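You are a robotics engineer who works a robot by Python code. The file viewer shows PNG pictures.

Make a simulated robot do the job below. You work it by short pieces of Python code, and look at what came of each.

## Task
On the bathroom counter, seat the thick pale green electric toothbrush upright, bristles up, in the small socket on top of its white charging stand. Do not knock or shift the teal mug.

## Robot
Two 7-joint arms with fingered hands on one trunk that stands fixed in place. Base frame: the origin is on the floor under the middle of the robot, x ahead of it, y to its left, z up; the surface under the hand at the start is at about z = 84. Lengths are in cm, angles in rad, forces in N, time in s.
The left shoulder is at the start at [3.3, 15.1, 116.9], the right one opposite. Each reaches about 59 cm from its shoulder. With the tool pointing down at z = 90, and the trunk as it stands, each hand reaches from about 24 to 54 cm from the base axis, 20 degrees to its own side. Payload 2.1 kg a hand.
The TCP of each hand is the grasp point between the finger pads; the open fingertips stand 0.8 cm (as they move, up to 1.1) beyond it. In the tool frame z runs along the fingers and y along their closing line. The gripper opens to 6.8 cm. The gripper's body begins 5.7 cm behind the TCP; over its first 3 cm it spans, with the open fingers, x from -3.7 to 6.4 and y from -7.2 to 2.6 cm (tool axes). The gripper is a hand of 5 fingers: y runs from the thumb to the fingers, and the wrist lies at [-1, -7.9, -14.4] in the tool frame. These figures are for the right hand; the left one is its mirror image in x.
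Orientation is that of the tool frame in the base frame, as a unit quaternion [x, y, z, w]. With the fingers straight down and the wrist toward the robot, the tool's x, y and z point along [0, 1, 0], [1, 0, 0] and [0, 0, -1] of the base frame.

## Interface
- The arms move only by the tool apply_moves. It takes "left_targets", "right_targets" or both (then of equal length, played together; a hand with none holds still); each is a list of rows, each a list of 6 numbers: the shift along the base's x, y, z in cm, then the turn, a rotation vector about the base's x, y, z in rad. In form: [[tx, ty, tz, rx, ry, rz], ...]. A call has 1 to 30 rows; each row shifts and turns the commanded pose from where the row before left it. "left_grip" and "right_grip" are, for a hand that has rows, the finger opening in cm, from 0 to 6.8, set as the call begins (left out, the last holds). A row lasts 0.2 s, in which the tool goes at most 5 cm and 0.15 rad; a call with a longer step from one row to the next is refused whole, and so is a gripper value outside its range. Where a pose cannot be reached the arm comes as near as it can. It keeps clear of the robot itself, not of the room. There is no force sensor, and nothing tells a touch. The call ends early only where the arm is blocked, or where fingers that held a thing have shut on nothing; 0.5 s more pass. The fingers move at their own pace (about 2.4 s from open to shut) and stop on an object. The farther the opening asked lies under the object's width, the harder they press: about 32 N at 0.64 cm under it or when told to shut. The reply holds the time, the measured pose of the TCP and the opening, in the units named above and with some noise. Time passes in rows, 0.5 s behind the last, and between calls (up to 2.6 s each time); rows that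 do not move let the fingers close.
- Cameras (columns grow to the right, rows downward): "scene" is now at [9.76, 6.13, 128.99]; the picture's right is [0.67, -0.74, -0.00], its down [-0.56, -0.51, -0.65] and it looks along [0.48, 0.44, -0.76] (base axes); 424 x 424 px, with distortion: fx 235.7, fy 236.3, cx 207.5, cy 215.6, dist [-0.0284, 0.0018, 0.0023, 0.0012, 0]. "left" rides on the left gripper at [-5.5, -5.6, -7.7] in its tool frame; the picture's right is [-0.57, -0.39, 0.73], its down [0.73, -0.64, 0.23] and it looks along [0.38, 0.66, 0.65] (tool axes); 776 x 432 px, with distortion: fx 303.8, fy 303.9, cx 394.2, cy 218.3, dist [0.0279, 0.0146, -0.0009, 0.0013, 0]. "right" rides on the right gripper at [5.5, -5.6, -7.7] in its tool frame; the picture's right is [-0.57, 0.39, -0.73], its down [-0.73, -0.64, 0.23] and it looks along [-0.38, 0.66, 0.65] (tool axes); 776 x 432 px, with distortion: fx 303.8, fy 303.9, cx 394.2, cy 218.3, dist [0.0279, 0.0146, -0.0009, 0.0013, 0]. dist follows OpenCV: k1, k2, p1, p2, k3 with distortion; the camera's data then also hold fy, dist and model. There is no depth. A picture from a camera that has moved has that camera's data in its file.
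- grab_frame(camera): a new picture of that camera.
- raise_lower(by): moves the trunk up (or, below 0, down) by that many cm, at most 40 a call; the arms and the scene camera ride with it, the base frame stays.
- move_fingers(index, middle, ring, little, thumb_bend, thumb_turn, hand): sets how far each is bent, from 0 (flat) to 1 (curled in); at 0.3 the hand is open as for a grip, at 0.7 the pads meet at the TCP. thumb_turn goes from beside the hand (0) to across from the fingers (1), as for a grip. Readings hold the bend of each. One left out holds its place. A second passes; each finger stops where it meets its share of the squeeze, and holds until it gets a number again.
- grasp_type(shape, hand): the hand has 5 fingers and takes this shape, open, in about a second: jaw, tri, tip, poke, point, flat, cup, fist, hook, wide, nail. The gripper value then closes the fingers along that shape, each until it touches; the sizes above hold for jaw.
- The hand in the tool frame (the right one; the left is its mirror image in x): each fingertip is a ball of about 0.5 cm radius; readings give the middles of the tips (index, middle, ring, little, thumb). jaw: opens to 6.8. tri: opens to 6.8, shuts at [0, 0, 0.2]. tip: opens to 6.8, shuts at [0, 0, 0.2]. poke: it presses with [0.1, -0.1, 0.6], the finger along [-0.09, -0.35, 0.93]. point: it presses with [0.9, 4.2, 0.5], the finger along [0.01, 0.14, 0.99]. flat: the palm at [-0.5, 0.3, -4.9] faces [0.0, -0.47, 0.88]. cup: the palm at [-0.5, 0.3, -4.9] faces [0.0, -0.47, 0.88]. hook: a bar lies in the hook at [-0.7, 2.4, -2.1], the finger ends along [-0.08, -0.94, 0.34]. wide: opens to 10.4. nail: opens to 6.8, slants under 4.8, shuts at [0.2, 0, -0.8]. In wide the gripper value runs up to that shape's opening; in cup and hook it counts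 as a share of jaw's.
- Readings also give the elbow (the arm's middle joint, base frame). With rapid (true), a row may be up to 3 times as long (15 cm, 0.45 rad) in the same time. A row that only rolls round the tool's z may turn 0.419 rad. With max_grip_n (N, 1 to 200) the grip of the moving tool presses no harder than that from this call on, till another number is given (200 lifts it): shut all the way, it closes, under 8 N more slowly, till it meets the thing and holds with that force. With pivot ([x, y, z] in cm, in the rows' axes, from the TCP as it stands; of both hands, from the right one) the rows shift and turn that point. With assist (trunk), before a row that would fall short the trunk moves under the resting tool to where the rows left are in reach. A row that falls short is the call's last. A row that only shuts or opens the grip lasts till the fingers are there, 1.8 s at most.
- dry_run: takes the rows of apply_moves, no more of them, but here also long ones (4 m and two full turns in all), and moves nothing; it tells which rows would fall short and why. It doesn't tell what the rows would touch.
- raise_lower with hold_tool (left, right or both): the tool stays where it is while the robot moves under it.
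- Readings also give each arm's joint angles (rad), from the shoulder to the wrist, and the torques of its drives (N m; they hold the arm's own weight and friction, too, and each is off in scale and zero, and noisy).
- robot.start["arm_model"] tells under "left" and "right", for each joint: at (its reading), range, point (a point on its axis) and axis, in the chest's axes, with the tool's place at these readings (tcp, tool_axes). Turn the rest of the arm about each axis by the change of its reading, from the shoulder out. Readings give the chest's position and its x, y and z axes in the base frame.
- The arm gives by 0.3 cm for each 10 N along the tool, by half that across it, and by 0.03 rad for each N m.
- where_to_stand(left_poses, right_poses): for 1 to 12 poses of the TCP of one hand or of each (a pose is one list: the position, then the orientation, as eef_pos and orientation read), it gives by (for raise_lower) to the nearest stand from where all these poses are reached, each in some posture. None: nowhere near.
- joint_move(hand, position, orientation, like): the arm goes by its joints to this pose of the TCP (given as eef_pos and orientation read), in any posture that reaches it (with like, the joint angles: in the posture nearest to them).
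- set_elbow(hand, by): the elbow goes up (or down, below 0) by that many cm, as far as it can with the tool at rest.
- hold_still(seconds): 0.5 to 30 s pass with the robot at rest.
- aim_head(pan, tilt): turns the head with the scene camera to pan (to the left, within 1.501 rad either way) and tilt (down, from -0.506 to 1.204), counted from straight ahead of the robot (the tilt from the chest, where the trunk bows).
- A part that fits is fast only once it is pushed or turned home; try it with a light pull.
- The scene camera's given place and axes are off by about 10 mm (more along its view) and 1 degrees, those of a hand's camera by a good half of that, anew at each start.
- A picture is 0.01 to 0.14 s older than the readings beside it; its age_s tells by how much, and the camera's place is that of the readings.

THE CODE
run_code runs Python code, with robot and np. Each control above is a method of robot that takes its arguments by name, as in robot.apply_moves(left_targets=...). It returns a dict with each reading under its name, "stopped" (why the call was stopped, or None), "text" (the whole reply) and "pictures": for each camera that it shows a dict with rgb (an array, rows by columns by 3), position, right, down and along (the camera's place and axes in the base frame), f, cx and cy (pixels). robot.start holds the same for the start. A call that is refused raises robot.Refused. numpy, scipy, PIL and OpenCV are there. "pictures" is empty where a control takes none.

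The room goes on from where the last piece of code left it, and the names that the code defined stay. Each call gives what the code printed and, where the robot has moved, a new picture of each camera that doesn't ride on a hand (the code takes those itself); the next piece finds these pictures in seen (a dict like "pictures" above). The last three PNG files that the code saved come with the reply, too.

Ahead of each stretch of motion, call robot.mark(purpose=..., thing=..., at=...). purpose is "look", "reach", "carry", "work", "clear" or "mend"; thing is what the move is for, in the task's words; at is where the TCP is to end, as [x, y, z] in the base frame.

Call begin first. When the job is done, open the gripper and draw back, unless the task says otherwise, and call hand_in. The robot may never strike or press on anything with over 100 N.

Request:
begin()

```text
The code runs in /workdir/runs/start0.
time_s: 0.0
left_eef_pos: [21.01, 30.94, 114.78]
left_orientation: [0.707, 0.707, 0.0, -0.001]
left_gripper_width: 6.78
left_shape: jaw
left_bend: [0.3, 0.3, 0.3, 0.3, 0.3, 0.97]
left_fingertips: [[-0.46, 3.79, 0.15], [0.76, 3.89, 0.29], [1.82, 3.88, 0.05], [2.74, 3.74, -1.18], [-0.04, -3.87, 0.08]]
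left_joint angles: [-0.581, 1.264, 1.562, 2.25, 1.67, -1.826, 0.384]
left_joint torques: [0.95, 4.75, 1.59, -0.38, -0.02, 0.1, 0.03]
left_elbow: [0.84, 36.53, 113.65]
right_eef_pos: [35.79, 0.76, 117.09]
right_orientation: [0.707, 0.707, 0.0, -0.002]
right_gripper_width: 6.79
right_shape: jaw
right_bend: [0.3, 0.3, 0.3, 0.3, 0.3, 0.97]
right_fingertips: [[0.45, 3.84, 0.2], [-0.65, 3.88, 0.34], [-1.83, 3.88, 0.04], [-2.77, 3.7, -1.14], [-0.04, -3.87, 0.13]]
right_joint angles: [1.932, 0.288, -1.269, 1.682, -1.885, 1.794, -1.833]
right_joint torques: [7.45, 0.32, 2.61, -0.73, -0.11, -0.09, -0.04]
right_elbow: [23.85, -19.03, 124.08]
trunk travel left (down, up): [-40.9, 49.5]
chest position: [1.78, 0.27, 117.0]
chest axes: [[0.998, 0.0003, -0.0629], [-0.0004, 1.0, -0.0019], [0.0629, 0.0019, 0.998]]
head pan, tilt: [0.735, 0.857]
at 0 s; pictures: scene
```

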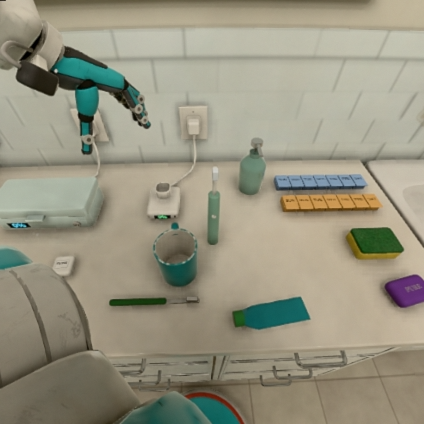

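```python
import numpy as np, cv2
from PIL import Image
s=robot.start
print(s.keys())
p=s['pictures']['scene']
print({k:v for k,v in p.items() if k!='rgb'})
print(s['arm_model'])
im=Image.fromarray(p['rgb'])
im.resize((1272,1272),Image.LANCZOS).save('full.png')
im.crop((130,140,270,300)).resize((1120,1280),Image.BICUBIC).save('crop.png')
```

```text
dict_keys(['stopped', 'text', 'time_s', 'left_eef_pos', 'left_orientation', 'left_gripper_width', 'left_shape', 'left_bend', 'left_fingertips', 'left_joint angles', 'left_joint torques', 'left_elbow', 'right_eef_pos', 'right_orientation', 'right_gripper_width', 'right_shape', 'right_bend', 'right_fingertips', 'right_joint angles', 'right_joint torques', 'right_elbow', 'trunk travel left (down, up)', 'chest position', 'chest axes', 'head pan, tilt', 'pictures', 'arm_model'])
{'position': array([  9.76,   6.13, 128.99]), 'right': array([ 0.671 , -0.7415, -0.0008]), 'down': array([-0.5626, -0.5085, -0.6518]), 'along': array([ 0.4829,  0.4378, -0.7584]), 'f': 235.7, 'cx': 207.5, 'cy': 215.6, 'fy': 236.3, 'dist': array([-0.0284,  0.0018,  0.0023,  0.0012,  0.    ]), 'model': 'radial', 'age_s': 0.106}
{'left': {'at': [-0.58207, 1.26397, 1.56242, 2.24955, 1.66958, -1.82596, 0.38345], 'range': [[-1.15192, 2.96706], [-0.40143, 2.56563], [-2.56563, 2.56563], [0.03491, 2.51327], [-2.86234, 2.86234], [-2.00713, 2.00713], [-3.00197, 3.00197]], 'point': [[1.63, 8.95, 0.02], [1.63, 14.87, 0.04], [0.54, 21.12, -1.61], [-0.65, 36.46, -3.44], [3.19, 36.47, 2.34], [10.26, 31.47, 12.97], [13.84, 31.48, 8.8]], 'axis': [[0.0001, -1.0, -0.0018], [0.8371, 0.0011, -0.5471], [0.1654, -0.9537, 0.2511], [0.8326, -0.0014, -0.5538], [-0.5152, 0.3648, -0.7756], [-0.2843, -0.9264, -0.2469], [-0.6523, -0.0018, 0.7579]], 'slides': [False, False, False, False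, False, False, False], 'tcp': [19.09, 30.51, -0.87], 'tool_axes': [[0.0008, 1.0, 0.003], [0.9979, -0.001, 0.0649], [0.0649, 0.0029, -0.9979]]}, 'right': {'at': [1.93225, 0.28815, -1.26851, 1.68232, -1.88408, 1.79507, -1.83277], 'range': [[-1.15192, 2.96706], [-0.40143, 2.56563], [-2.56563, 2.56563], [0.03491, 2.51327], [-2.86234, 2.86234], [-2.00713, 2.00713], [-3.00197, 3.00197]], 'point': [[1.63, -9.38, -0.01], [1.63, -15.3, -0.02], [7.5, -17.17, 2.22], [21.57, -19.2, 8.39], [24.17, -13.59, 11.53], [24.8, -0.7, 16.14], [28.38, -0.68, 11.96]], 'axis': [[0.0001, -1.0, -0.0018], [0.3567, 0.0018, -0.9342], [0.8958, -0.2847, 0.3415], [-0.4195, -0.2871, 0.8612], [0.0465, 0.9406, 0.3362], [-0.7331, 0.2608, -0.6281], [0.6512, 0.0027, -0.7589]], 'slides': [False, False, False, False, False, False, False], 'tcp': [33.62, 0.34, 2.29], 'tool_axes': [[-0.0004, 1.0, 0.0032], [0.998, 0.0002, 0.0633], [0.0633, 0.0032, -0.998]]}}
at 0 s; pictures: full.png, crop.png
```

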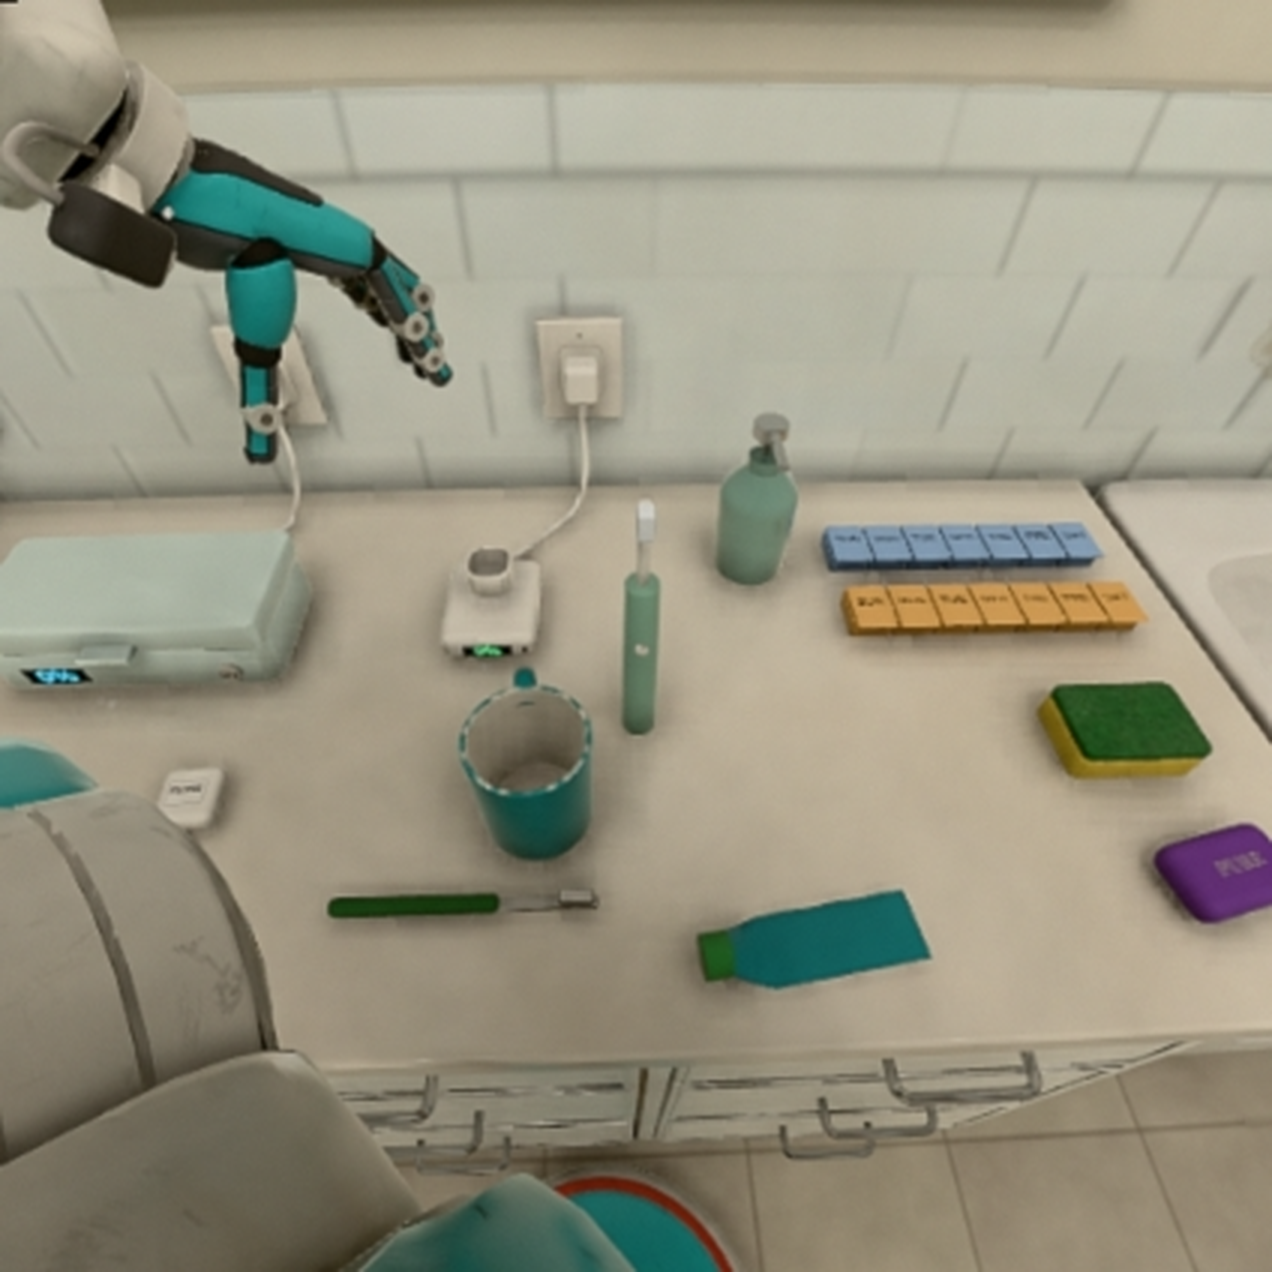

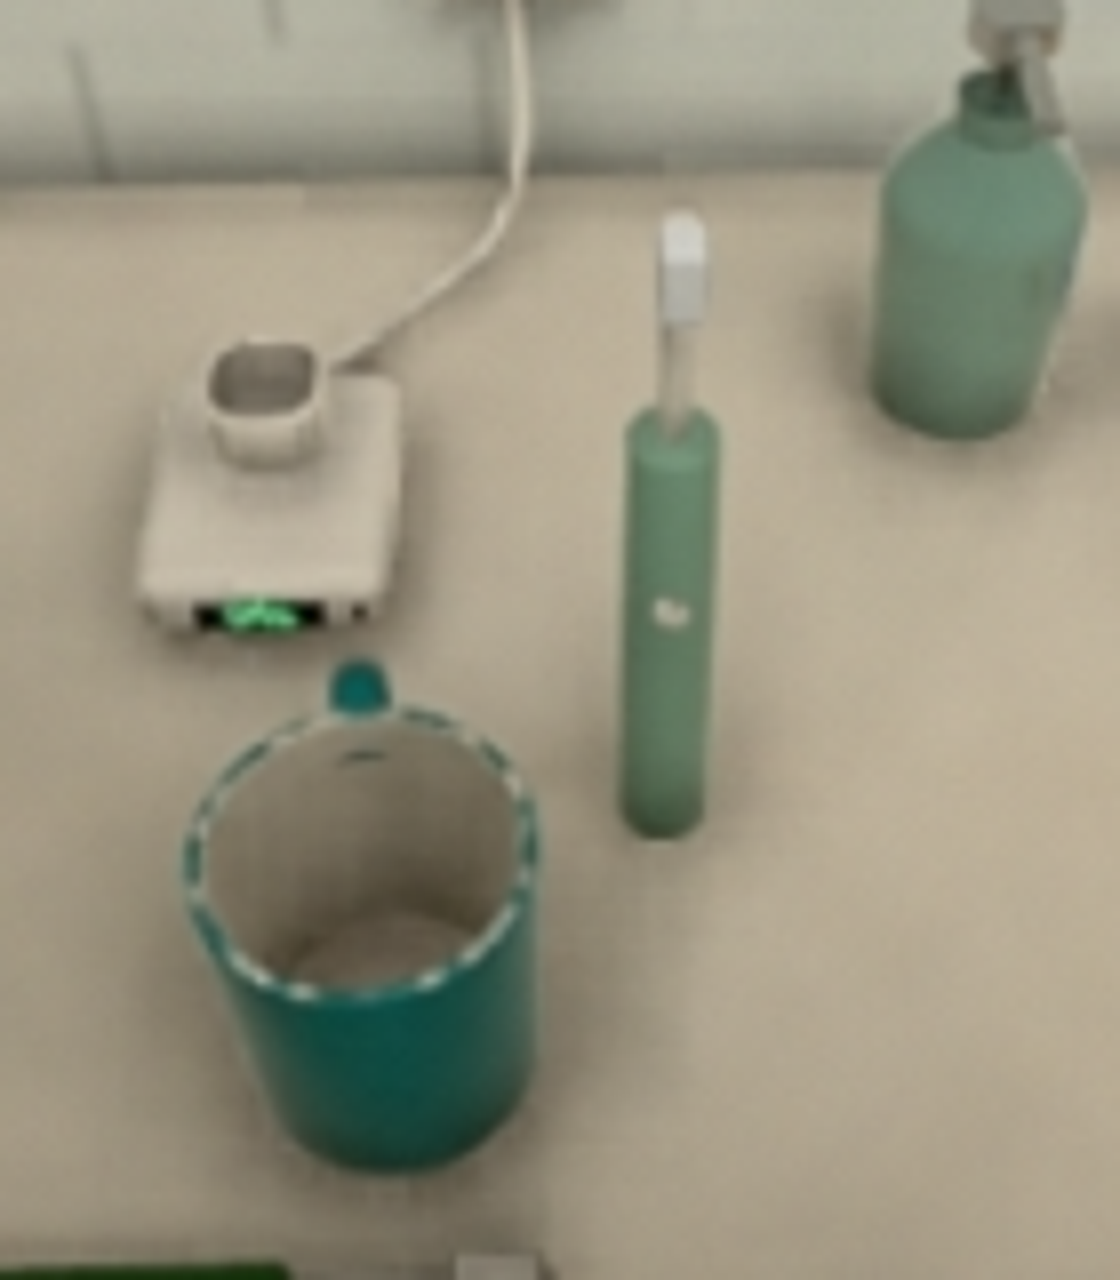

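```python
from scipy.spatial.transform import Rotation as Rot
def grab(cam,n=1):
    ims=[]
    for i in range(n):
        r=robot.grab_frame(camera=cam); p=r['pictures'][cam]; ims.append(p['rgb'].astype(float))
    p=dict(p); p['rgb']=np.clip(np.mean(ims,0)+.5,0,255).astype(np.uint8); p['r']={k:v for k,v in r.items() if k!='pictures'}
    return p
def K(p): return np.array([[p['f'],0,p['cx']],[0,p.get('fy',p['f']),p['cy']],[0,0,1.]])
def Rc(p): return np.array([p['right'],p['down'],p['along']]).T
def ray(p,u,v):
    q=cv2.undistortPoints(np.array([[[u,v]]],float),K(p),np.array(p['dist']))[0,0]
    d=Rc(p)@np.array([q[0],q[1],1]); return d/np.linalg.norm(d)
def onz(p,u,v,z):
    d=ray(p,u,v); return p['position']+d*(z-p['position'][2])/d[2]
def proj(p,X):
    X=np.atleast_2d(np.array(X,float)); Xc=(X-p['position'])@Rc(p)
    return cv2.projectPoints(Xc,np.zeros(3),np.zeros(3),K(p),np.array(p['dist']))[0][:,0]
def tri(obs):
    A=np.zeros((3,3));b=np.zeros(3)
    for p,u,v in obs:
        d=ray(p,u,v);M=np.eye(3)-np.outer(d,d);A+=M;b+=M@p['position']
    X=np.linalg.solve(A,b)
    return X,[ (proj(p,X)[0]-[u,v]).round(1) for p,u,v in obs]
def crop(p,box,sc,name):
    im=Image.fromarray(p['rgb']).crop(box); im=im.resize((im.width*sc,im.height*sc),Image.BICUBIC); im.save(name)
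S0=grab('scene',4);L0=grab('left',3);R0=grab('right',3)
print(S0['r']['text'])
for p in (S0,L0,R0): print({k:v for k,v in p.items() if k not in('rgb','r')})
crop(L0,(0,0,776,432),2,'L0.png');crop(R0,(0,0,776,432),2,'R0.png');crop(S0,(135,160,235,260),12,'S0.png')
```

```text
taken
{'position': array([  9.76,   6.13, 128.99]), 'right': array([ 0.671 , -0.7415, -0.0008]), 'down': array([-0.5626, -0.5085, -0.6518]), 'along': array([ 0.4829,  0.4378, -0.7584]), 'f': 235.7, 'cx': 207.5, 'cy': 215.6, 'fy': 236.3, 'dist': array([-0.0284,  0.0018,  0.0023,  0.0012,  0.    ]), 'model': 'radial', 'age_s': 0.106}
{'position': array([ 15.49,  25.47, 122.45]), 'right': array([-0.3872, -0.5659, -0.7279]), 'down': array([-0.6399,  0.7333, -0.2298]), 'along': array([ 0.6639,  0.3768, -0.6461]), 'f': 303.8, 'cx': 394.2, 'cy': 218.3, 'fy': 303.9, 'dist': array([ 0.0279,  0.0146, -0.0009,  0.0013,  0.    ]), 'model': 'radial', 'age_s': 0.112}
{'position': array([ 30.3 ,   6.32, 124.82]), 'right': array([ 0.3904, -0.5649,  0.727 ]), 'down': array([-0.6405, -0.7339, -0.2262]), 'along': array([ 0.6614, -0.3774, -0.6482]), 'f': 303.8, 'cx': 394.2, 'cy': 218.3, 'fy': 303.9, 'dist': array([ 0.0279,  0.0146, -0.0009,  0.0013,  0.    ]), 'model': 'radial', 'age_s': 0.109}
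at 0 s; pictures: L0.png, R0.png, S0.png
```

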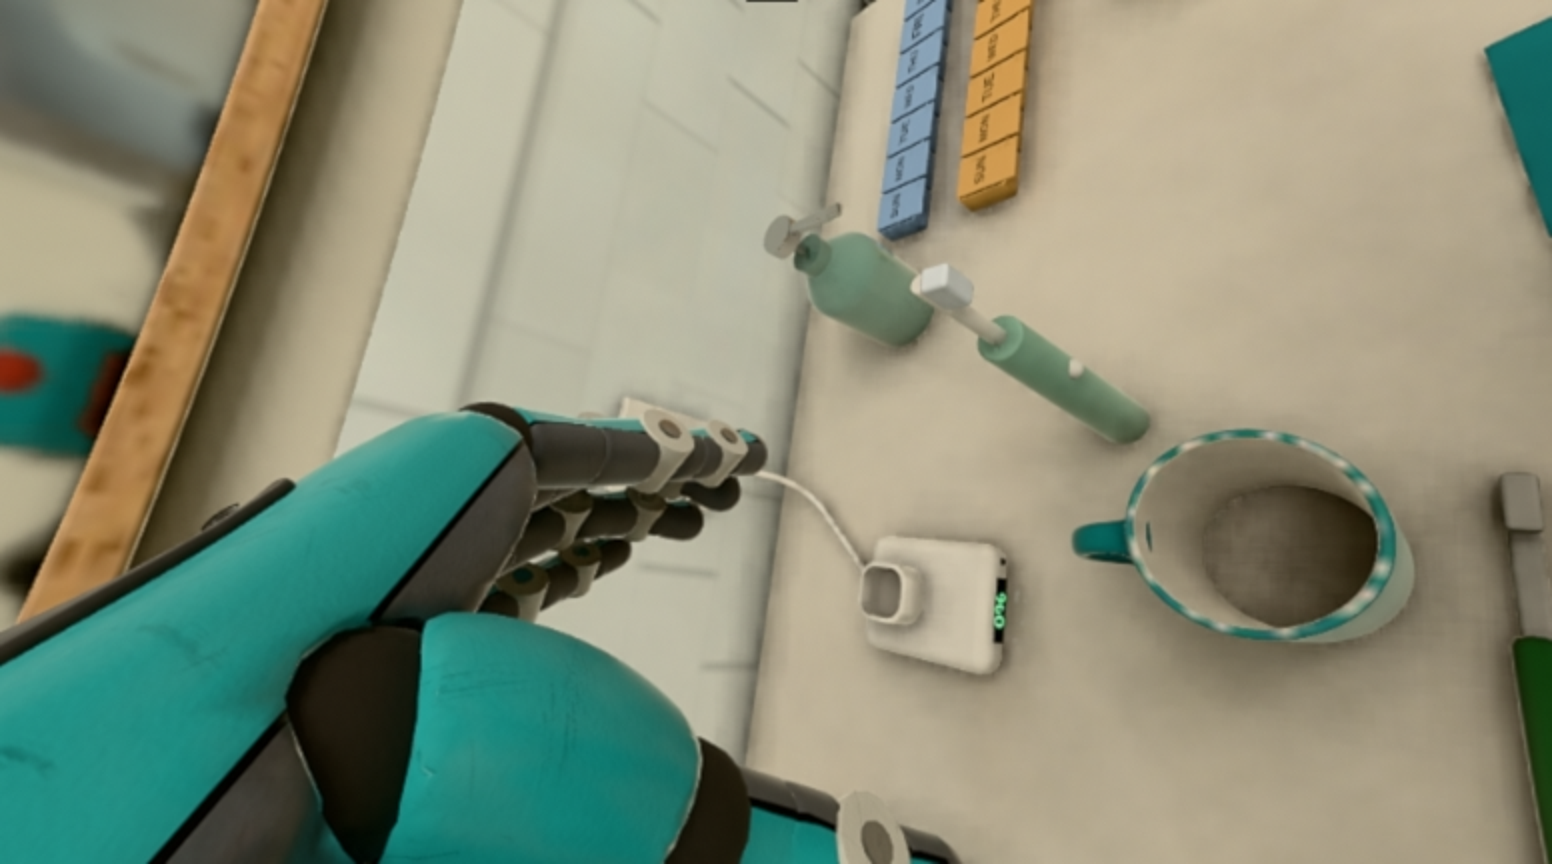

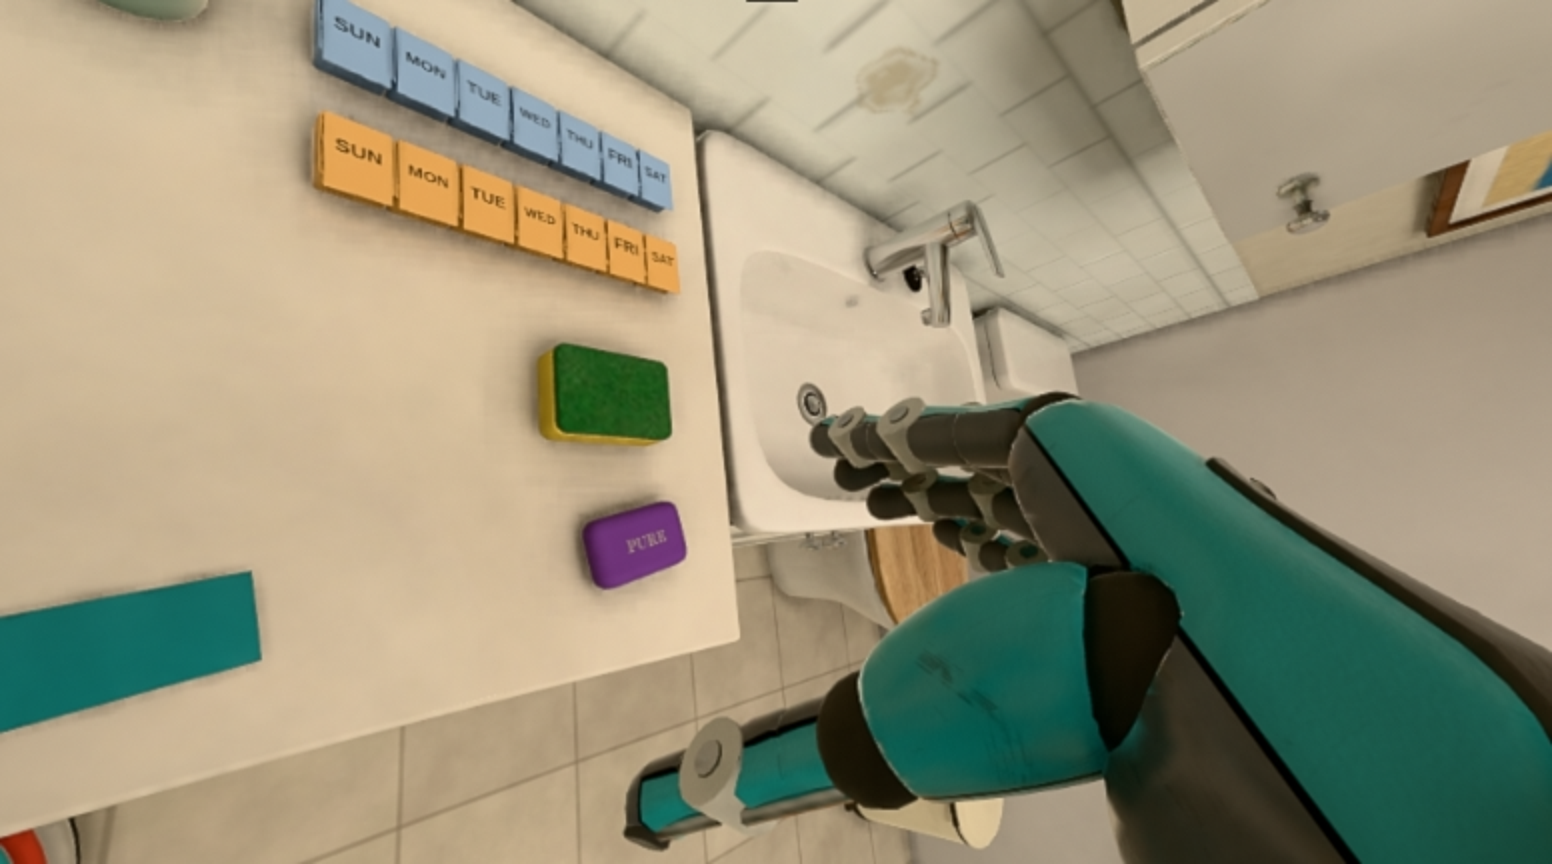

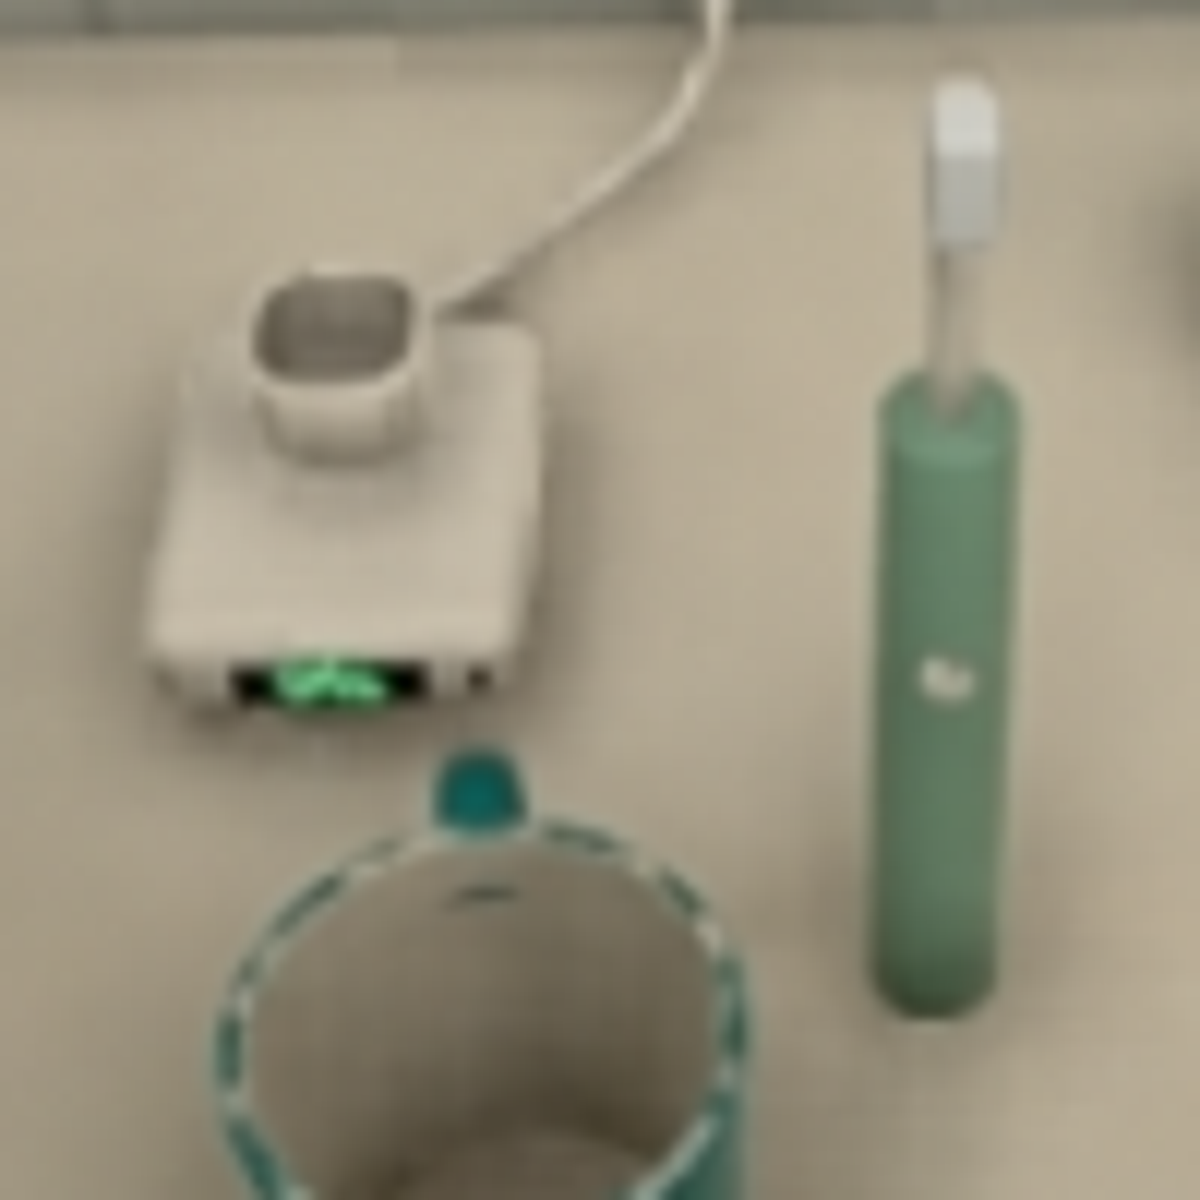

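```python
crop(L0,(445,120,585,230),9,'a.png');crop(L0,(415,255,515,345),12,'b.png')
```

```text
at 0 s; pictures: a.png, b.png
```

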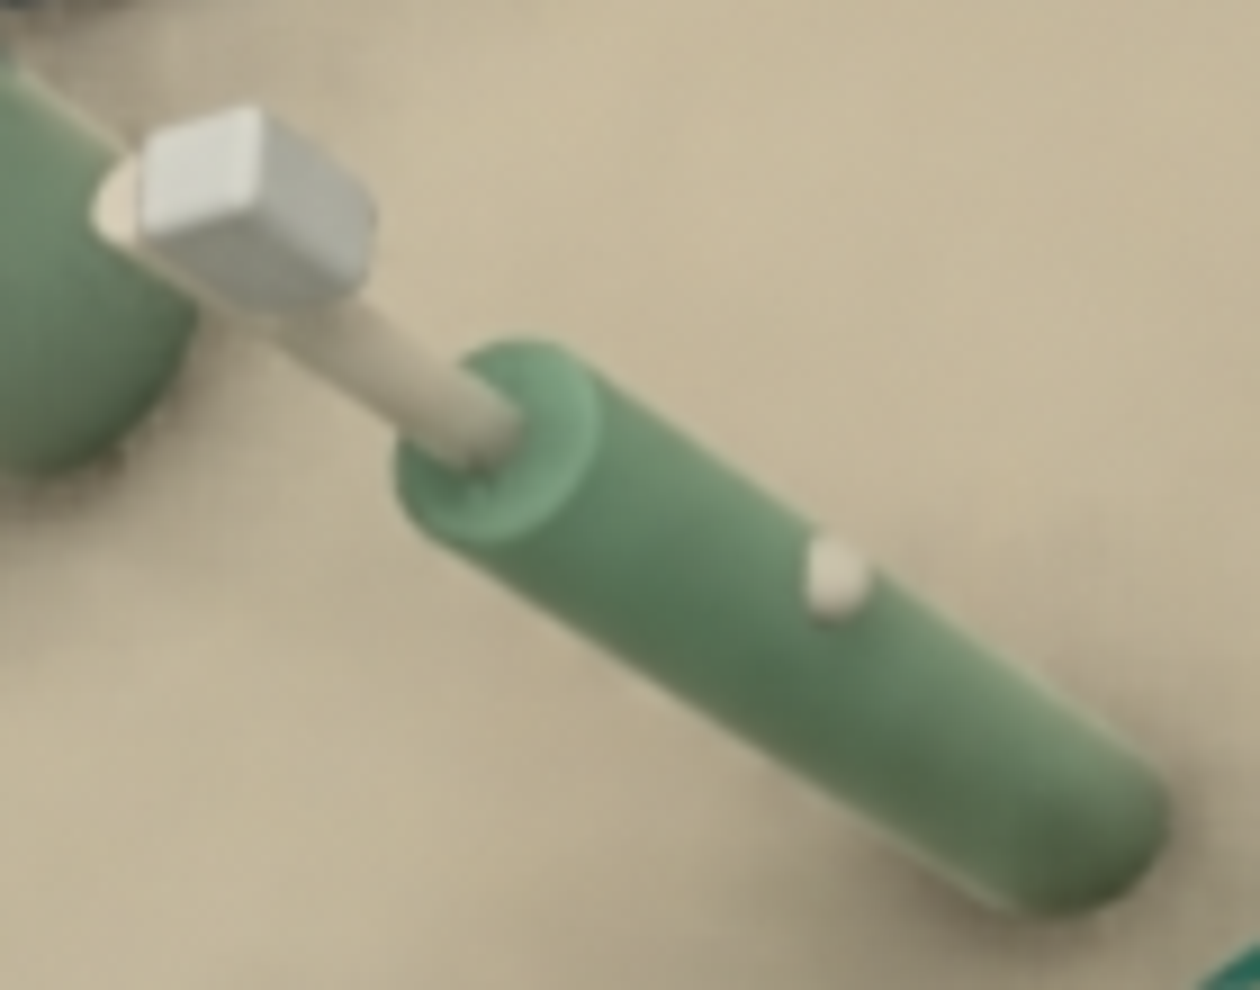

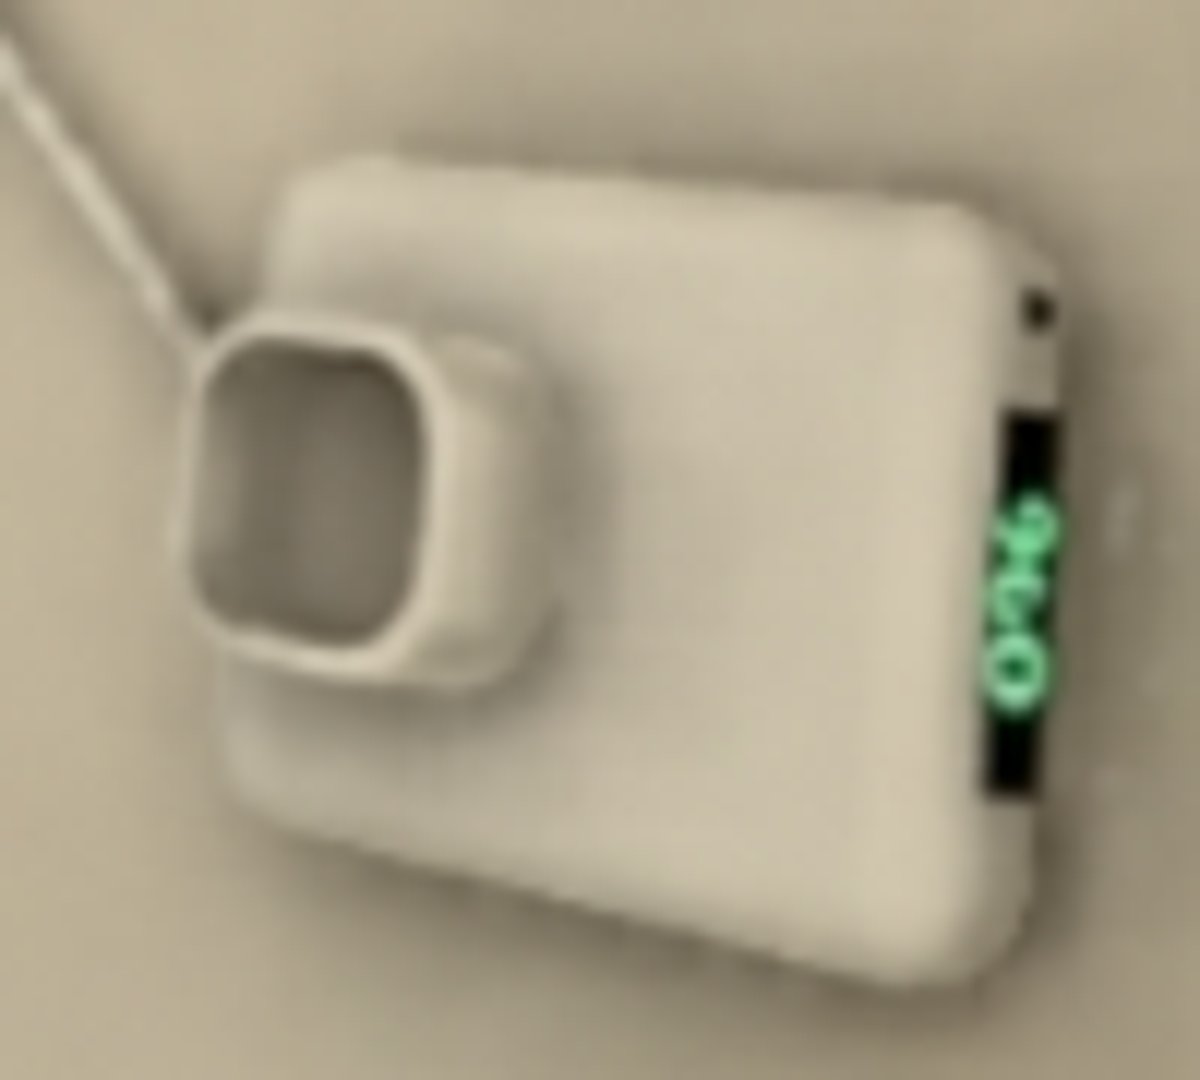

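```python
np.set_printoptions(precision=2,suppress=True,linewidth=160)
def cp(box,sc,x,y): return (box[0]+x/sc-.5,box[1]+y/sc-.5)
A=lambda x,y:cp((445,120),9,x,y); B=lambda x,y:cp((415,255),12,x,y); C=lambda x,y:cp((135,160),12,x,y)
F2=lambda x,y:cp((0,0),2,x,y);F3=lambda x,y:cp((0,0),3,x,y)
pts={'btn':(C(947,680),A(838,578)),'htop':(C(950,415),A(497,440)),'sock':(C(335,328),B(308,490)),'led':(C(479,679),B(1038,310)),
'dispL':(C(232,686),B(1010,797)),'dispR':(C(427,682),B(1032,412)),'brist_tl':(C(937,155),A(252,207)),'brist_tr':(C(998,155),A(262,107)),
'hbot':(C(932,970),A(1080,835)),'mugc':(F3(526,738),F2(1261,535)),'pump':(F3(771,425),F2(779,236)),'tube':(F3(903,890),F2(1485,50)),
'thin':(F3(498,903),F2(1535,638)),'orangeSUN':(F3(850,613),F2(1017,175))}
P={}
for k,(a,b) in pts.items():
    X,e=tri([(S0,*a),(L0,*b)]);P[k]=X;print(k,X,e)
for k,uv in {'wallL':F3(300,495),'wallR':F3(1078,480),'edgeL':F3(330,1066),'edgeR':F3(1270,1035),'bottle':F3(748,565),'mugbot':F3(538,820),'box':F3(290,680),'tube':F3(800,940)}.items(): print(k,onz(S0,*uv,84))
print(onz(L0,*pts['hbot'][1],84),onz(S0,*pts['hbot'][0],84))
```

```text
btn [33.47 26.36 92.11] [array([-1.3,  1.5]), array([-2.8, -2.8])]
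htop [34.62 27.29 97.02] [array([-0.9,  1.2]), array([-2.3, -2. ])]
sock [36.14 47.03 85.67] [array([-1.5,  1.3]), array([-2. , -3.2])]
led [32.88 39.24 82.5 ] [array([-1.7,  1.3]), array([-2.3, -3.6])]
dispL [29.01 42.88 82.83] [array([-2. ,  1.2]), array([-2.1, -4.3])]
dispR [32.1  40.08 82.43] [array([-1.8,  1.3]), array([-2.3, -3.7])]
brist_tl [ 33.6   26.71 103.32] [array([-0.6,  1. ]), array([-2. , -1.5])]
brist_tr [ 34.14  26.   103.42] [array([-0.5,  0.9]), array([-1.6, -1.2])]
hbot [34.11 27.28 81.75] [array([-1.8,  1.6]), array([-3.2, -3.7])]
mugc [22.72 26.78 92.78] [array([-3.6,  2.2]), array([-6.5, -8.8])]
pump [56.83 32.24 96.44] [array([-0.1,  0.4]), array([-0.6, -0.3])]
tube [35.69  4.77 82.37] [array([-1.5,  1.6]), array([-4.2, -2.6])]
thin [16.6  24.16 83.23] [array([-2.7,  1.4]), array([-6.7, -7.5])]
orangeSUN [50.8  19.07 87.03] [array([-1.5,  2.3]), array([-3.5, -2.9])]
wallL [31.36 71.37 84.  ]
wallR [88.67 12.03 84.  ]
edgeL [ 4.45 23.7  84.  ]
edgeR [ 41.74 -15.53  84.  ]
bottle [53.77 30.38 84.  ]
mugbot [22.76 26.01 84.  ]
box [17.67 50.04 84.  ]
tube [28.07  8.01 84.  ]
[32.49 27.28 84.  ] [33.56 26.26 84.  ]
at 0 s; pictures: none, as the robot has not moved
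```

```python
def Rtool(a,th):
    a,th=np.radians([a,th]); z=np.array([np.cos(a)*np.cos(th),np.sin(a)*np.cos(th),-np.sin(th)]); y=np.array([-np.sin(a),np.cos(a),0]); return np.array([np.cross(y,z),y,z]).T
def quat(R): return Rot.from_matrix(R).as_quat()
def pose(r): return np.array(r['left_eef_pos'],float),Rot.from_quat(r['left_orientation']).as_matrix()
p0,Rs=pose(s)
for a,th in [(10,35),(25,35),(35,30),(50,30)]:
    R=Rtool(a,th); g=np.array([33.5,27,95.3]); pre=g-8*R[:,2]
    rv=Rot.from_matrix(R@Rs.T).as_rotvec()
    rows=[list(pre-p0)+list(rv),list(g-pre)+[0,0,0],[0,0,8,0,0,0],[2,19,0,0,0,0],[0,0,-6,0,0,0]]
    d=robot.dry_run(left_targets=[[float(x) for x in r] for r in rows]); print(a,th,np.linalg.norm(rv),d['text'])
    w=robot.where_to_stand(left_poses=[[float(x) for x in list(q)+list(quat(R))] for q in (pre,g,g+[2,19,8],g+[2,19,2])]); print(w['text'])
print(d.keys())
```

```text
10 35 1.9293129737716823 left hand would fall short: row 1, 2, 3, 4 (row 1: joint 4 at its end (1 is at the shoulder); short by 12.9 cm and 1.484 rad; another posture of the arm reaches the last pose; with assist the robot looks for a place from which the rows are in reach)
left fingertips at the last pose, as now bent (base frame): [[35.2, 49.7, 97.5], [34.6, 49.7, 96.6], [33.7, 49.5, 95.9], [32.2, 49.1, 95.7], [36.2, 42.0, 97.3]]
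by: -30.0
25 35 2.149073951705025 left hand would fall short: row 1, 2, 3, 4 (row 1: joint 4 at its end (1 is at the shoulder); short by 14.2 cm and 1.71 rad; another posture of the arm reaches the last pose; with assist the robot looks for a place from which the rows are in reach)
left fingertips at the last pose, as now bent (base frame): [[34.2, 49.5, 97.5], [33.6, 49.3, 96.6], [32.8, 49.0, 95.9], [31.5, 48.1, 95.7], [37.2, 42.4, 97.3]]
by: 0.0
35 30 2.3198486682734116 left hand would fall short: row 1, 2, 3, 4 (row 1: joint 4 at its end (1 is at the shoulder); short by 15.6 cm and 1.937 rad; another posture of the arm reaches the last pose; with assist the robot looks for a place from which the rows are in reach)
left fingertips at the last pose, as now bent (base frame): [[33.6, 49.2, 97.6], [33.1, 49.0, 96.6], [32.5, 48.6, 95.8], [31.3, 47.5, 95.5], [37.7, 42.7, 97.3]]
by: 0.0
50 30 2.541122528180701 left hand would fall short: row 1, 2, 3, 4 (row 1: joint 4 at its end (1 is at the shoulder); short by 16.9 cm and 2.164 rad; another posture of the arm reaches the last pose; with assist the robot looks for a place from which the rows are in reach)
left fingertips at the last pose, as now bent (base frame): [[32.8, 48.6, 97.6], [32.4, 48.3, 96.6], [31.9, 47.7, 95.8], [31.0, 46.4, 95.5], [38.5, 43.4, 97.3]]
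by: -10.0
dict_keys(['stopped', 'text', 'left hand would fall short', 'left fingertips at the last pose, as now bent (base frame)', 'pictures'])
at 0 s; pictures: scene
```

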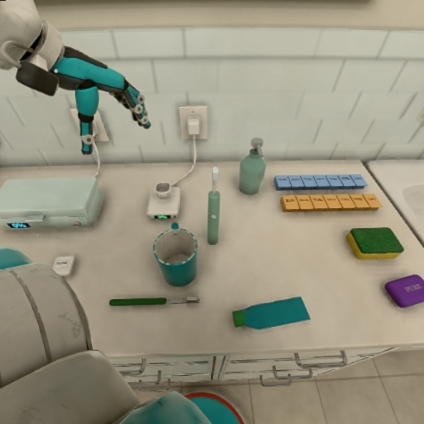

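```python
from scipy.optimize import least_squares
am=s['arm_model']['left']; q0=np.array(am['at']); rng=np.array(am['range']); PT=np.array(am['point']); AX=np.array(am['axis']); AX/=np.linalg.norm(AX,axis=1)[:,None]
chP=np.array(s['chest position']); chR=np.array(s['chest axes']).T
def fk(q,dz=0):
    R=np.eye(3);t=np.zeros(3);pts=[]
    for i in range(7):
        pts.append(R@PT[i]+t)
        Ri=Rot.from_rotvec(AX[i]*(q[i]-q0[i])).as_matrix(); t=R@(PT[i]-Ri@PT[i])+t; R=R@Ri
    c=chP+[0,0,dz]
    return chR@(R@np.array(am['tcp'])+t)+c, chR@R@np.array(am['tool_axes']).T, np.array(pts)@chR.T+c
print(fk(q0))
def ik(p,R,qi,dz=0,w=0.05):
    def f(q):
        pp,RR,_=fk(q,dz); return np.r_[pp-p,20*Rot.from_matrix(RR@R.T).as_rotvec(),w*(q-qi)]
    r=least_squares(f,np.clip(qi,rng[:,0]+.03,rng[:,1]-.03),bounds=(rng[:,0]+.02,rng[:,1]-.02),max_nfev=40)
    return r.x,np.linalg.norm(r.fun[:6])
rs=np.random.RandomState(0)
for a,th in [(20,30),(35,30)]:
  R=Rtool(a,th)
  for nm,pp in [('g',g),('s',g+[2,19,2])]:
    sol=[]
    for i in range(25):
        q,e=ik(pp,R,rs.uniform(rng[:,0],rng[:,1]))
        if e<.1: sol.append(np.r_[q,fk(q)[2][3],fk(q)[2][5]])
    print(a,th,nm); sol=np.array(sol); print(sol[np.argsort(sol[:,9])] if len(sol) else None)
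```

```text
(array([ 20.76,  30.78, 114.87]), array([[ 0.,  1.,  0.],
       [ 1., -0.,  0.],
       [ 0.,  0., -1.]]), array([[  3.4 ,   9.22, 116.9 ],
       [  3.4 ,  15.14, 116.91],
       [  2.21,  21.39, 115.32],
       [  0.9 ,  36.72, 113.54],
       [  5.1 ,  36.75, 119.07],
       [ 12.82,  31.77, 129.24],
       [ 16.13,  31.77, 124.85]]))
20 30 g
[[  0.01  -0.01   0.     2.08  -0.97  -1.34   2.17   4.84  15.01  94.97  24.05  15.13 101.63]
 [  0.01   0.05  -0.03   2.08   2.2    1.39  -0.94   4.85  16.09  94.99  24.04  15.13 101.62]
 [  0.02  -0.14   0.1    2.08  -1.02  -1.22   2.08   4.99  12.25  95.17  24.05  15.13 101.63]
 [  0.02  -0.2    0.13   2.08  -1.04  -1.17   2.05   5.12  11.17  95.35  24.04  15.13 101.63]
 [  0.04  -0.31   0.22   2.08   2.07   1.06  -1.16   5.54   8.92  95.93  24.04  15.13 101.62]
 [  0.06  -0.38   0.27   2.08   2.05   0.99  -1.2    5.88   7.63  96.39  24.04  15.13 101.62]
 [  0.06  -0.38   0.27   2.08  -1.09  -0.99   1.94   5.89   7.63  96.4   24.05  15.13 101.63]
 [  0.1    0.49  -0.36   2.08  -0.7   -1.74   2.52   6.57  24.56  97.29  24.05  15.13 101.63]
 [  0.32   0.79  -0.73   2.08  -0.41  -1.94   2.85   9.56  29.38 101.33  24.05  15.13 101.63]
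 [  1.37   0.93  -2.03   2.08   0.29  -1.99  -2.64  17.43  31.33 111.96  24.05  15.13 101.62]
 [  1.38   0.93  -2.04   2.08  -2.84   1.98   0.5   17.49  31.31 112.06  24.04  15.13 101.63]
 [  1.38   0.93  -2.04   2.08  -2.84   1.98   0.5   17.49  31.31 112.06  24.04  15.13 101.63]
 [  1.59   0.84  -2.31   2.08   0.45  -1.92  -2.46  19.33  30.11 114.53  24.05  15.13 101.62]
 [  1.75   0.7   -2.55   2.08  -2.54   1.82   0.85  21.13  28.14 116.98  24.04  15.13 101.63]]
20 30 s
[[  0.42   0.14   0.77   1.64  -0.44  -0.87   1.51  12.71  20.02  97.6   26.04  34.13 103.63]
 [  0.24   0.38   0.51   1.64  -0.38  -1.     1.88   9.14  24.45  97.83  26.04  34.13 103.63]
 [  0.13   0.61   0.31   1.64   2.84   1.09  -0.97   6.95  28.36  99.7   26.04  34.13 103.62]
 [  0.13   0.61   0.31   1.64   2.84   1.09  -0.97   6.95  28.36  99.7   26.04  34.13 103.62]
 [  0.13   0.61   0.31   1.64   2.84   1.09  -0.97   6.95  28.36  99.7   26.04  34.13 103.62]
 [  0.13   0.61   0.31   1.64   2.84   1.09  -0.97   6.95  28.36  99.7   26.04  34.13 103.62]
 [  0.13   0.61   0.31   1.64   2.84   1.09  -0.97   6.94  28.37  99.7   26.04  34.13 103.62]
 [  0.78  -0.1    1.2    1.64  -0.4   -0.67   0.9   18.62  15.38 101.05  26.04  34.13 103.63]
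 [  1.01  -0.15   1.47   1.64  -0.29  -0.58   0.5   21.42  14.35 104.34  26.04  34.13 103.63]
 [  0.06   1.09  -0.14   1.64  -0.08  -1.19   2.73   5.93  34.38 106.57  26.05  34.13 103.63]
 [  0.26   1.3   -0.54   1.64   0.03  -1.19   2.98   6.93  35.82 110.31  26.05  34.13 103.63]
 [  1.51   1.39  -2.05   1.64   0.16  -1.16  -2.98   9.34  36.23 115.01  26.05  34.13 103.62]
 [  1.76   1.35  -2.35   1.64   0.19  -1.15  -2.91  10.    36.09 115.95  26.05  34.13 103.63]
 [ -1.02   2.     0.2    1.64   0.3   -1.09  -2.63  13.01  34.78 119.21  26.05  34.13 103.63]
 [ -1.07   2.55  -0.33   1.64  -2.7    0.87   1.17  20.37  28.09 122.19  26.04  34.13 103.63]]
35 30 g
[[  0.17   0.04  -0.12   1.9    2.04   1.65  -0.77   8.23  15.65  95.46  27.43  13.09 101.62]
 [  0.16  -0.12  -0.     1.9   -1.21  -1.5    2.3    8.04  12.62  95.57  27.44  13.09 101.63]
 [  0.19   0.15  -0.21   1.9   -1.02  -1.76   2.43   8.58  17.82  95.71  27.44  13.09 101.63]
 [  0.2    0.2   -0.26   1.9    2.17   1.81  -0.68   8.8   18.9   95.93  27.43  13.09 101.62]
 [  0.17  -0.26   0.12   1.9    1.84   1.35  -0.89   8.14   9.78  96.12  27.43  13.08 101.62]
 [  0.17  -0.28   0.13   1.9   -1.31  -1.34   2.25   8.19   9.48  96.21  27.44  13.09 101.63]
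 [  0.19  -0.38   0.22   1.9   -1.37  -1.23   2.22   8.46   7.57  96.89  27.44  13.09 101.63]
 [  0.19  -0.38   0.22   1.9    1.77   1.23  -0.92   8.46   7.51  96.92  27.43  13.08 101.62]
 [  0.28   0.41  -0.46   1.9   -0.77  -1.99   2.62  10.08  22.78  97.41  27.44  13.09 101.63]
 [  0.28   0.41  -0.46   1.9   -0.77  -1.99   2.62  10.08  22.78  97.41  27.44  13.09 101.63]
 [  1.58   0.7   -2.25   1.9   -2.38   1.99   0.81  21.31  27.65 114.42  27.43  13.09 101.63]
 [  1.58   0.7   -2.25   1.9   -2.38   1.99   0.81  21.31  27.65 114.42  27.43  13.09 101.63]
 [  1.58   0.7   -2.25   1.9    0.77  -1.99  -2.33  21.32  27.64 114.43  27.44  13.08 101.62]
 [  1.76   0.54  -2.53   1.9    0.97  -1.81  -2.17  23.02  25.04 117.45  27.44  13.08 101.62]]
35 30 s
[[  0.49   0.14   0.64   1.53  -0.85  -1.     1.93  14.24  19.67  98.33  29.44  32.09 103.63]
 [  0.28   0.64   0.11   1.53   2.68   1.36  -0.72   9.7   28.35 100.5   29.43  32.09 103.62]
 [  0.81  -0.13   1.11   1.53  -1.04  -0.64   1.58  19.17  14.66 101.6   29.44  32.09 103.63]
 [  0.92  -0.17   1.25   1.53  -1.07  -0.53   1.47  20.5   13.84 103.15  29.44  32.09 103.63]
 [  0.34   0.99  -0.33   1.53  -0.15  -1.48   2.79   9.2   32.92 105.34  29.44  32.09 103.63]
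 [  1.13  -0.21   1.53   1.53   2.09   0.33  -1.94  22.62  13.14 106.43  29.44  32.08 103.62]
 [  1.2   -0.21   1.62   1.53   2.14   0.27  -2.07  23.23  13.15 107.62  29.44  32.08 103.62]
 [  0.53   1.15  -0.7    1.53   0.03  -1.49   2.98   9.82  34.38 108.42  29.44  32.09 103.63]
 [  1.44  -0.16   1.94   1.53   0.05  -0.12  -0.25  24.78  14.1  111.88  29.43  32.09 103.62]
 [  1.45  -0.15   1.95   1.53   0.14  -0.12  -0.35  24.82  14.18 112.07  29.43  32.09 103.63]
 [  1.3    1.25  -1.75   1.53  -2.84   1.44   0.15  11.91  35.12 113.47  29.43  32.09 103.63]
 [  1.3    1.25  -1.75   1.53  -2.84   1.44   0.15  11.91  35.12 113.47  29.43  32.09 103.63]
 [  1.3    1.25  -1.75   1.53  -2.84   1.44   0.15  11.91  35.12 113.48  29.43  32.09 103.63]
 [  1.32   1.25  -1.78   1.53   0.31  -1.43  -2.98  11.99  35.11 113.6   29.44  32.08 103.62]
 [  1.44   1.24  -1.93   1.53   0.34  -1.42  -2.94  12.35  35.04 114.22  29.44  32.08 103.63]
 [  1.78   1.15  -2.43   1.53   0.47  -1.36  -2.79  13.96  34.42 116.59  29.44  32.08 103.63]
 [  1.85   0.18   2.55   1.53   1.07  -0.55  -1.87  24.57  20.42 119.54  29.44  32.08 103.62]
 [  1.85   0.18   2.55   1.53   1.07  -0.55  -1.87  24.57  20.42 119.54  29.43  32.08 103.62]
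 [  1.85   0.18   2.55   1.53  -2.07   0.55   1.27  24.57  20.43 119.56  29.44  32.09 103.63]
 [ -1.1    2.41  -0.01   1.53   0.8   -1.07  -2.38  19.27  29.78 121.08  29.44  32.08 103.62]
 [ -1.11   2.55  -0.15   1.53   0.88  -0.96  -2.26  20.83  27.73 121.52  29.44  32.08 103.62]]
at 0 s; pictures: none, as the robot has not moved
```

```python
from scipy.spatial.transform import Slerp
from scipy.interpolate import CubicSpline
def rows_of(poses,start):
    rows=[];pp,RR=start
    for p,R in poses:
        rows.append([float(x) for x in np.r_[p-pp,Rot.from_matrix(R@RR.T).as_rotvec()]]);pp,RR=p,R
    return rows
def slerp(Ra,Rb,t): return Rot.from_rotvec(t*Rot.from_matrix(Rb@Ra.T).as_rotvec()).as_matrix()@Ra
WR=np.array([1,-7.9,-14.4]); SH=np.array([3.4,15.14,116.9])
Rg=Rtool(25,30); g=np.array([33.7,27,95.0]); h=np.array([np.cos(np.radians(25)),np.sin(np.radians(25)),0])
pre=g-4.5*h+[0,0,4]
cs=CubicSpline([0,.35,.7,1],[p0,[28,31,113.5],[30.5,28,108],pre])
ts=np.linspace(0,1,21)[1:]
path=[(cs(t),slerp(Rs,Rg,t)) for t in ts]
tips=np.array(s['left_fingertips'])
q=q0.copy()
for p,R in path:
    q,e=ik(p,R,q); T=tips@R.T+p
    db=min(np.linalg.norm([*(t[:2]-g[:2]),max(0,t[2]-104.5)]) for t in T)
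    print(p,'wr',p+R@WR,round(np.linalg.norm(p+R@WR-SH),1),'tipdist',round(db,1),q,fk(q)[2][3],round(e,2))
Rp=Rtool(-25,30); so=np.array([35.5,46,97])
rest=[(g,Rg),(g+[0,0,7],Rg),(so+[0,0,5],Rp),(so,Rp)]
print(robot.dry_run(left_targets=rows_of(path+rest,(p0,Rs)))['text'])
for p,R in rest:
    q,e=ik(p,R,q);print(p,q,fk(q)[2][3],e)
```

```text
[ 22.31  31.24 114.81] wr [ 13.62  31.95 128.76] 23.0 tipdist 13.5 [-0.6   1.27  1.53  2.24  1.59 -1.75  0.45] [  0.96  36.74 113.57] 0.0
[ 23.51  31.43 114.77] wr [ 14.06  31.77 128.24] 22.8 tipdist 13.2 [-0.61  1.26  1.5   2.25  1.52 -1.69  0.55] [  0.94  36.72 113.49] 0.0
[ 24.6   31.52 114.67] wr [ 14.45  31.42 127.62] 22.4 tipdist 12.9 [-0.62  1.26  1.47  2.27  1.45 -1.63  0.65] [  0.91  36.7  113.4 ] 0.0
[ 25.6   31.51 114.49] wr [ 14.82  30.89 126.92] 21.9 tipdist 12.7 [-0.63  1.26  1.44  2.3   1.37 -1.58  0.77] [  0.87  36.68 113.3 ] 0.0
[ 26.49  31.42 114.24] wr [ 15.17  30.2  126.12] 21.2 tipdist 12.5 [-0.64  1.25  1.4   2.34  1.29 -1.54  0.9 ] [  0.84  36.66 113.21] 0.0
[ 27.29  31.24 113.91] wr [ 15.51  29.38 125.24] 20.5 tipdist 12.2 [-0.65  1.25  1.36  2.38  1.19 -1.51  1.05] [  0.86  36.66 113.16] 0.0
[ 28.   31.  113.5] wr [ 15.84  28.42 124.28] 19.6 tipdist 11.8 [-0.67  1.26  1.32  2.42  1.09 -1.49  1.21] [  0.94  36.67 113.18] 0.0
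[ 28.62  30.69 113.  ] wr [ 16.17  27.36 123.24] 18.8 tipdist 10.7 [-0.68  1.27  1.27  2.47  0.98 -1.49  1.38] [  1.11  36.71 113.3 ] 0.0
[ 29.14  30.33 112.41] wr [ 16.52  26.2  122.12] 17.9 tipdist 9.6 [-0.37  1.24  0.94  2.49  0.85 -1.59  1.47] [  2.64  36.48 111.65] 0.28
[ 29.58  29.93 111.73] wr [ 16.87  24.97 120.93] 17.2 tipdist 8.6 [ 0.13  1.04  0.52  2.49  0.65 -1.8   1.39] [  6.31  34.65 107.2 ] 0.94
[ 29.93  29.48 110.95] wr [ 17.24  23.68 119.67] 16.5 tipdist 7.6 [ 0.39  0.7   0.38  2.49  0.31 -1.99  1.15] [ 10.85  29.91 102.42] 1.53
[ 30.2   29.01 110.07] wr [ 17.63  22.35 118.34] 16.0 tipdist 6.7 [ 0.41  0.58  0.3   2.49  0.09 -1.99  1.15] [ 11.75  27.8  100.99] 2.0
[ 30.39  28.51 109.09] wr [ 18.03  21.   116.95] 15.8 tipdist 5.9 [ 0.53  0.05  0.38  2.49 -0.4  -1.83  0.71] [15.29 17.18 98.53] 2.27
[ 30.5  28.  108. ] wr [ 18.46  19.65 115.48] 15.8 tipdist 5.2 [ 0.57 -0.34  0.47  2.49 -0.64 -1.51  0.56] [15.52  8.91 99.65] 2.27
[ 30.53  27.48 106.8 ] wr [ 18.9   18.31 113.96] 16.1 tipdist 4.8 [ 0.42 -0.38  0.38  2.49 -0.74 -1.39  0.78] [12.91  7.88 98.46] 1.97
[ 30.49  26.97 105.48] wr [ 19.35  17.01 112.36] 16.7 tipdist 4.8 [ 0.28 -0.38  0.28  2.49 -0.83 -1.32  1.02] [10.23  7.66 97.4 ] 1.39
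[ 30.38  26.47 104.05] wr [ 19.81  15.75 110.71] 17.6 tipdist 4.8 [ 0.16 -0.38  0.2   2.49 -0.91 -1.28  1.24] [ 7.86  7.48 96.79] 0.59
[ 30.19  25.98 102.49] wr [ 20.28  14.57 108.98] 18.7 tipdist 4.9 [ 0.06 -0.38  0.14  2.47 -1.   -1.25  1.46] [ 5.97  7.33 96.51] 0.0
[ 29.94  25.52 100.81] wr [ 20.75  13.46 107.19] 19.9 tipdist 5.2 [-0.   -0.38  0.09  2.4  -1.12 -1.23  1.7 ] [ 4.69  7.22 96.44] 0.0
[29.62 25.1  99.  ] wr [ 21.2   12.46 105.33] 21.4 tipdist 5.6 [-0.05 -0.38  0.06  2.32 -1.21 -1.24  1.93] [ 3.75  7.13 96.43] 0.0
left hand would fall short: row 10, 11, 12, 13, 14, 15, 16, 17, 18, 19, 20, 21, 22, 23 (row 10: joint 4 at its end (1 is at the shoulder); short by 0.8 cm and 0.105 rad; another posture of the arm reaches the last pose; with assist the robot looks for a place from which the rows are in reach)
left fingertips at the last pose, as now bent (base frame): [[37.4, 49.2, 97.3], [37.0, 49.5, 96.3], [36.3, 49.8, 95.5], [34.8, 50.3, 95.2], [33.9, 42.3, 97.0]]
[33.7 27.  95. ] [ 0.08 -0.29  0.17  2.01 -1.17 -1.16  2.11] [ 6.37  9.39 95.89] 9.491732651849882e-05
[ 33.7  27.  102. ] [ 0.24 -0.31  0.15  2.2  -1.14 -1.33  1.79] [ 9.54  8.82 96.76] 0.00011826629514403864
[ 35.5  46.  102. ] [ 0.46  0.51  0.98  1.45  0.72 -1.21  0.48] [ 11.71  27.55 100.78] 0.0012204316002359438
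[35.5 46.  97. ] [ 0.42  0.45  1.02  1.31  0.78 -1.07  0.31] [11.16 26.55 99.79] 8.656272971967699e-05
at 0 s; pictures: scene
```

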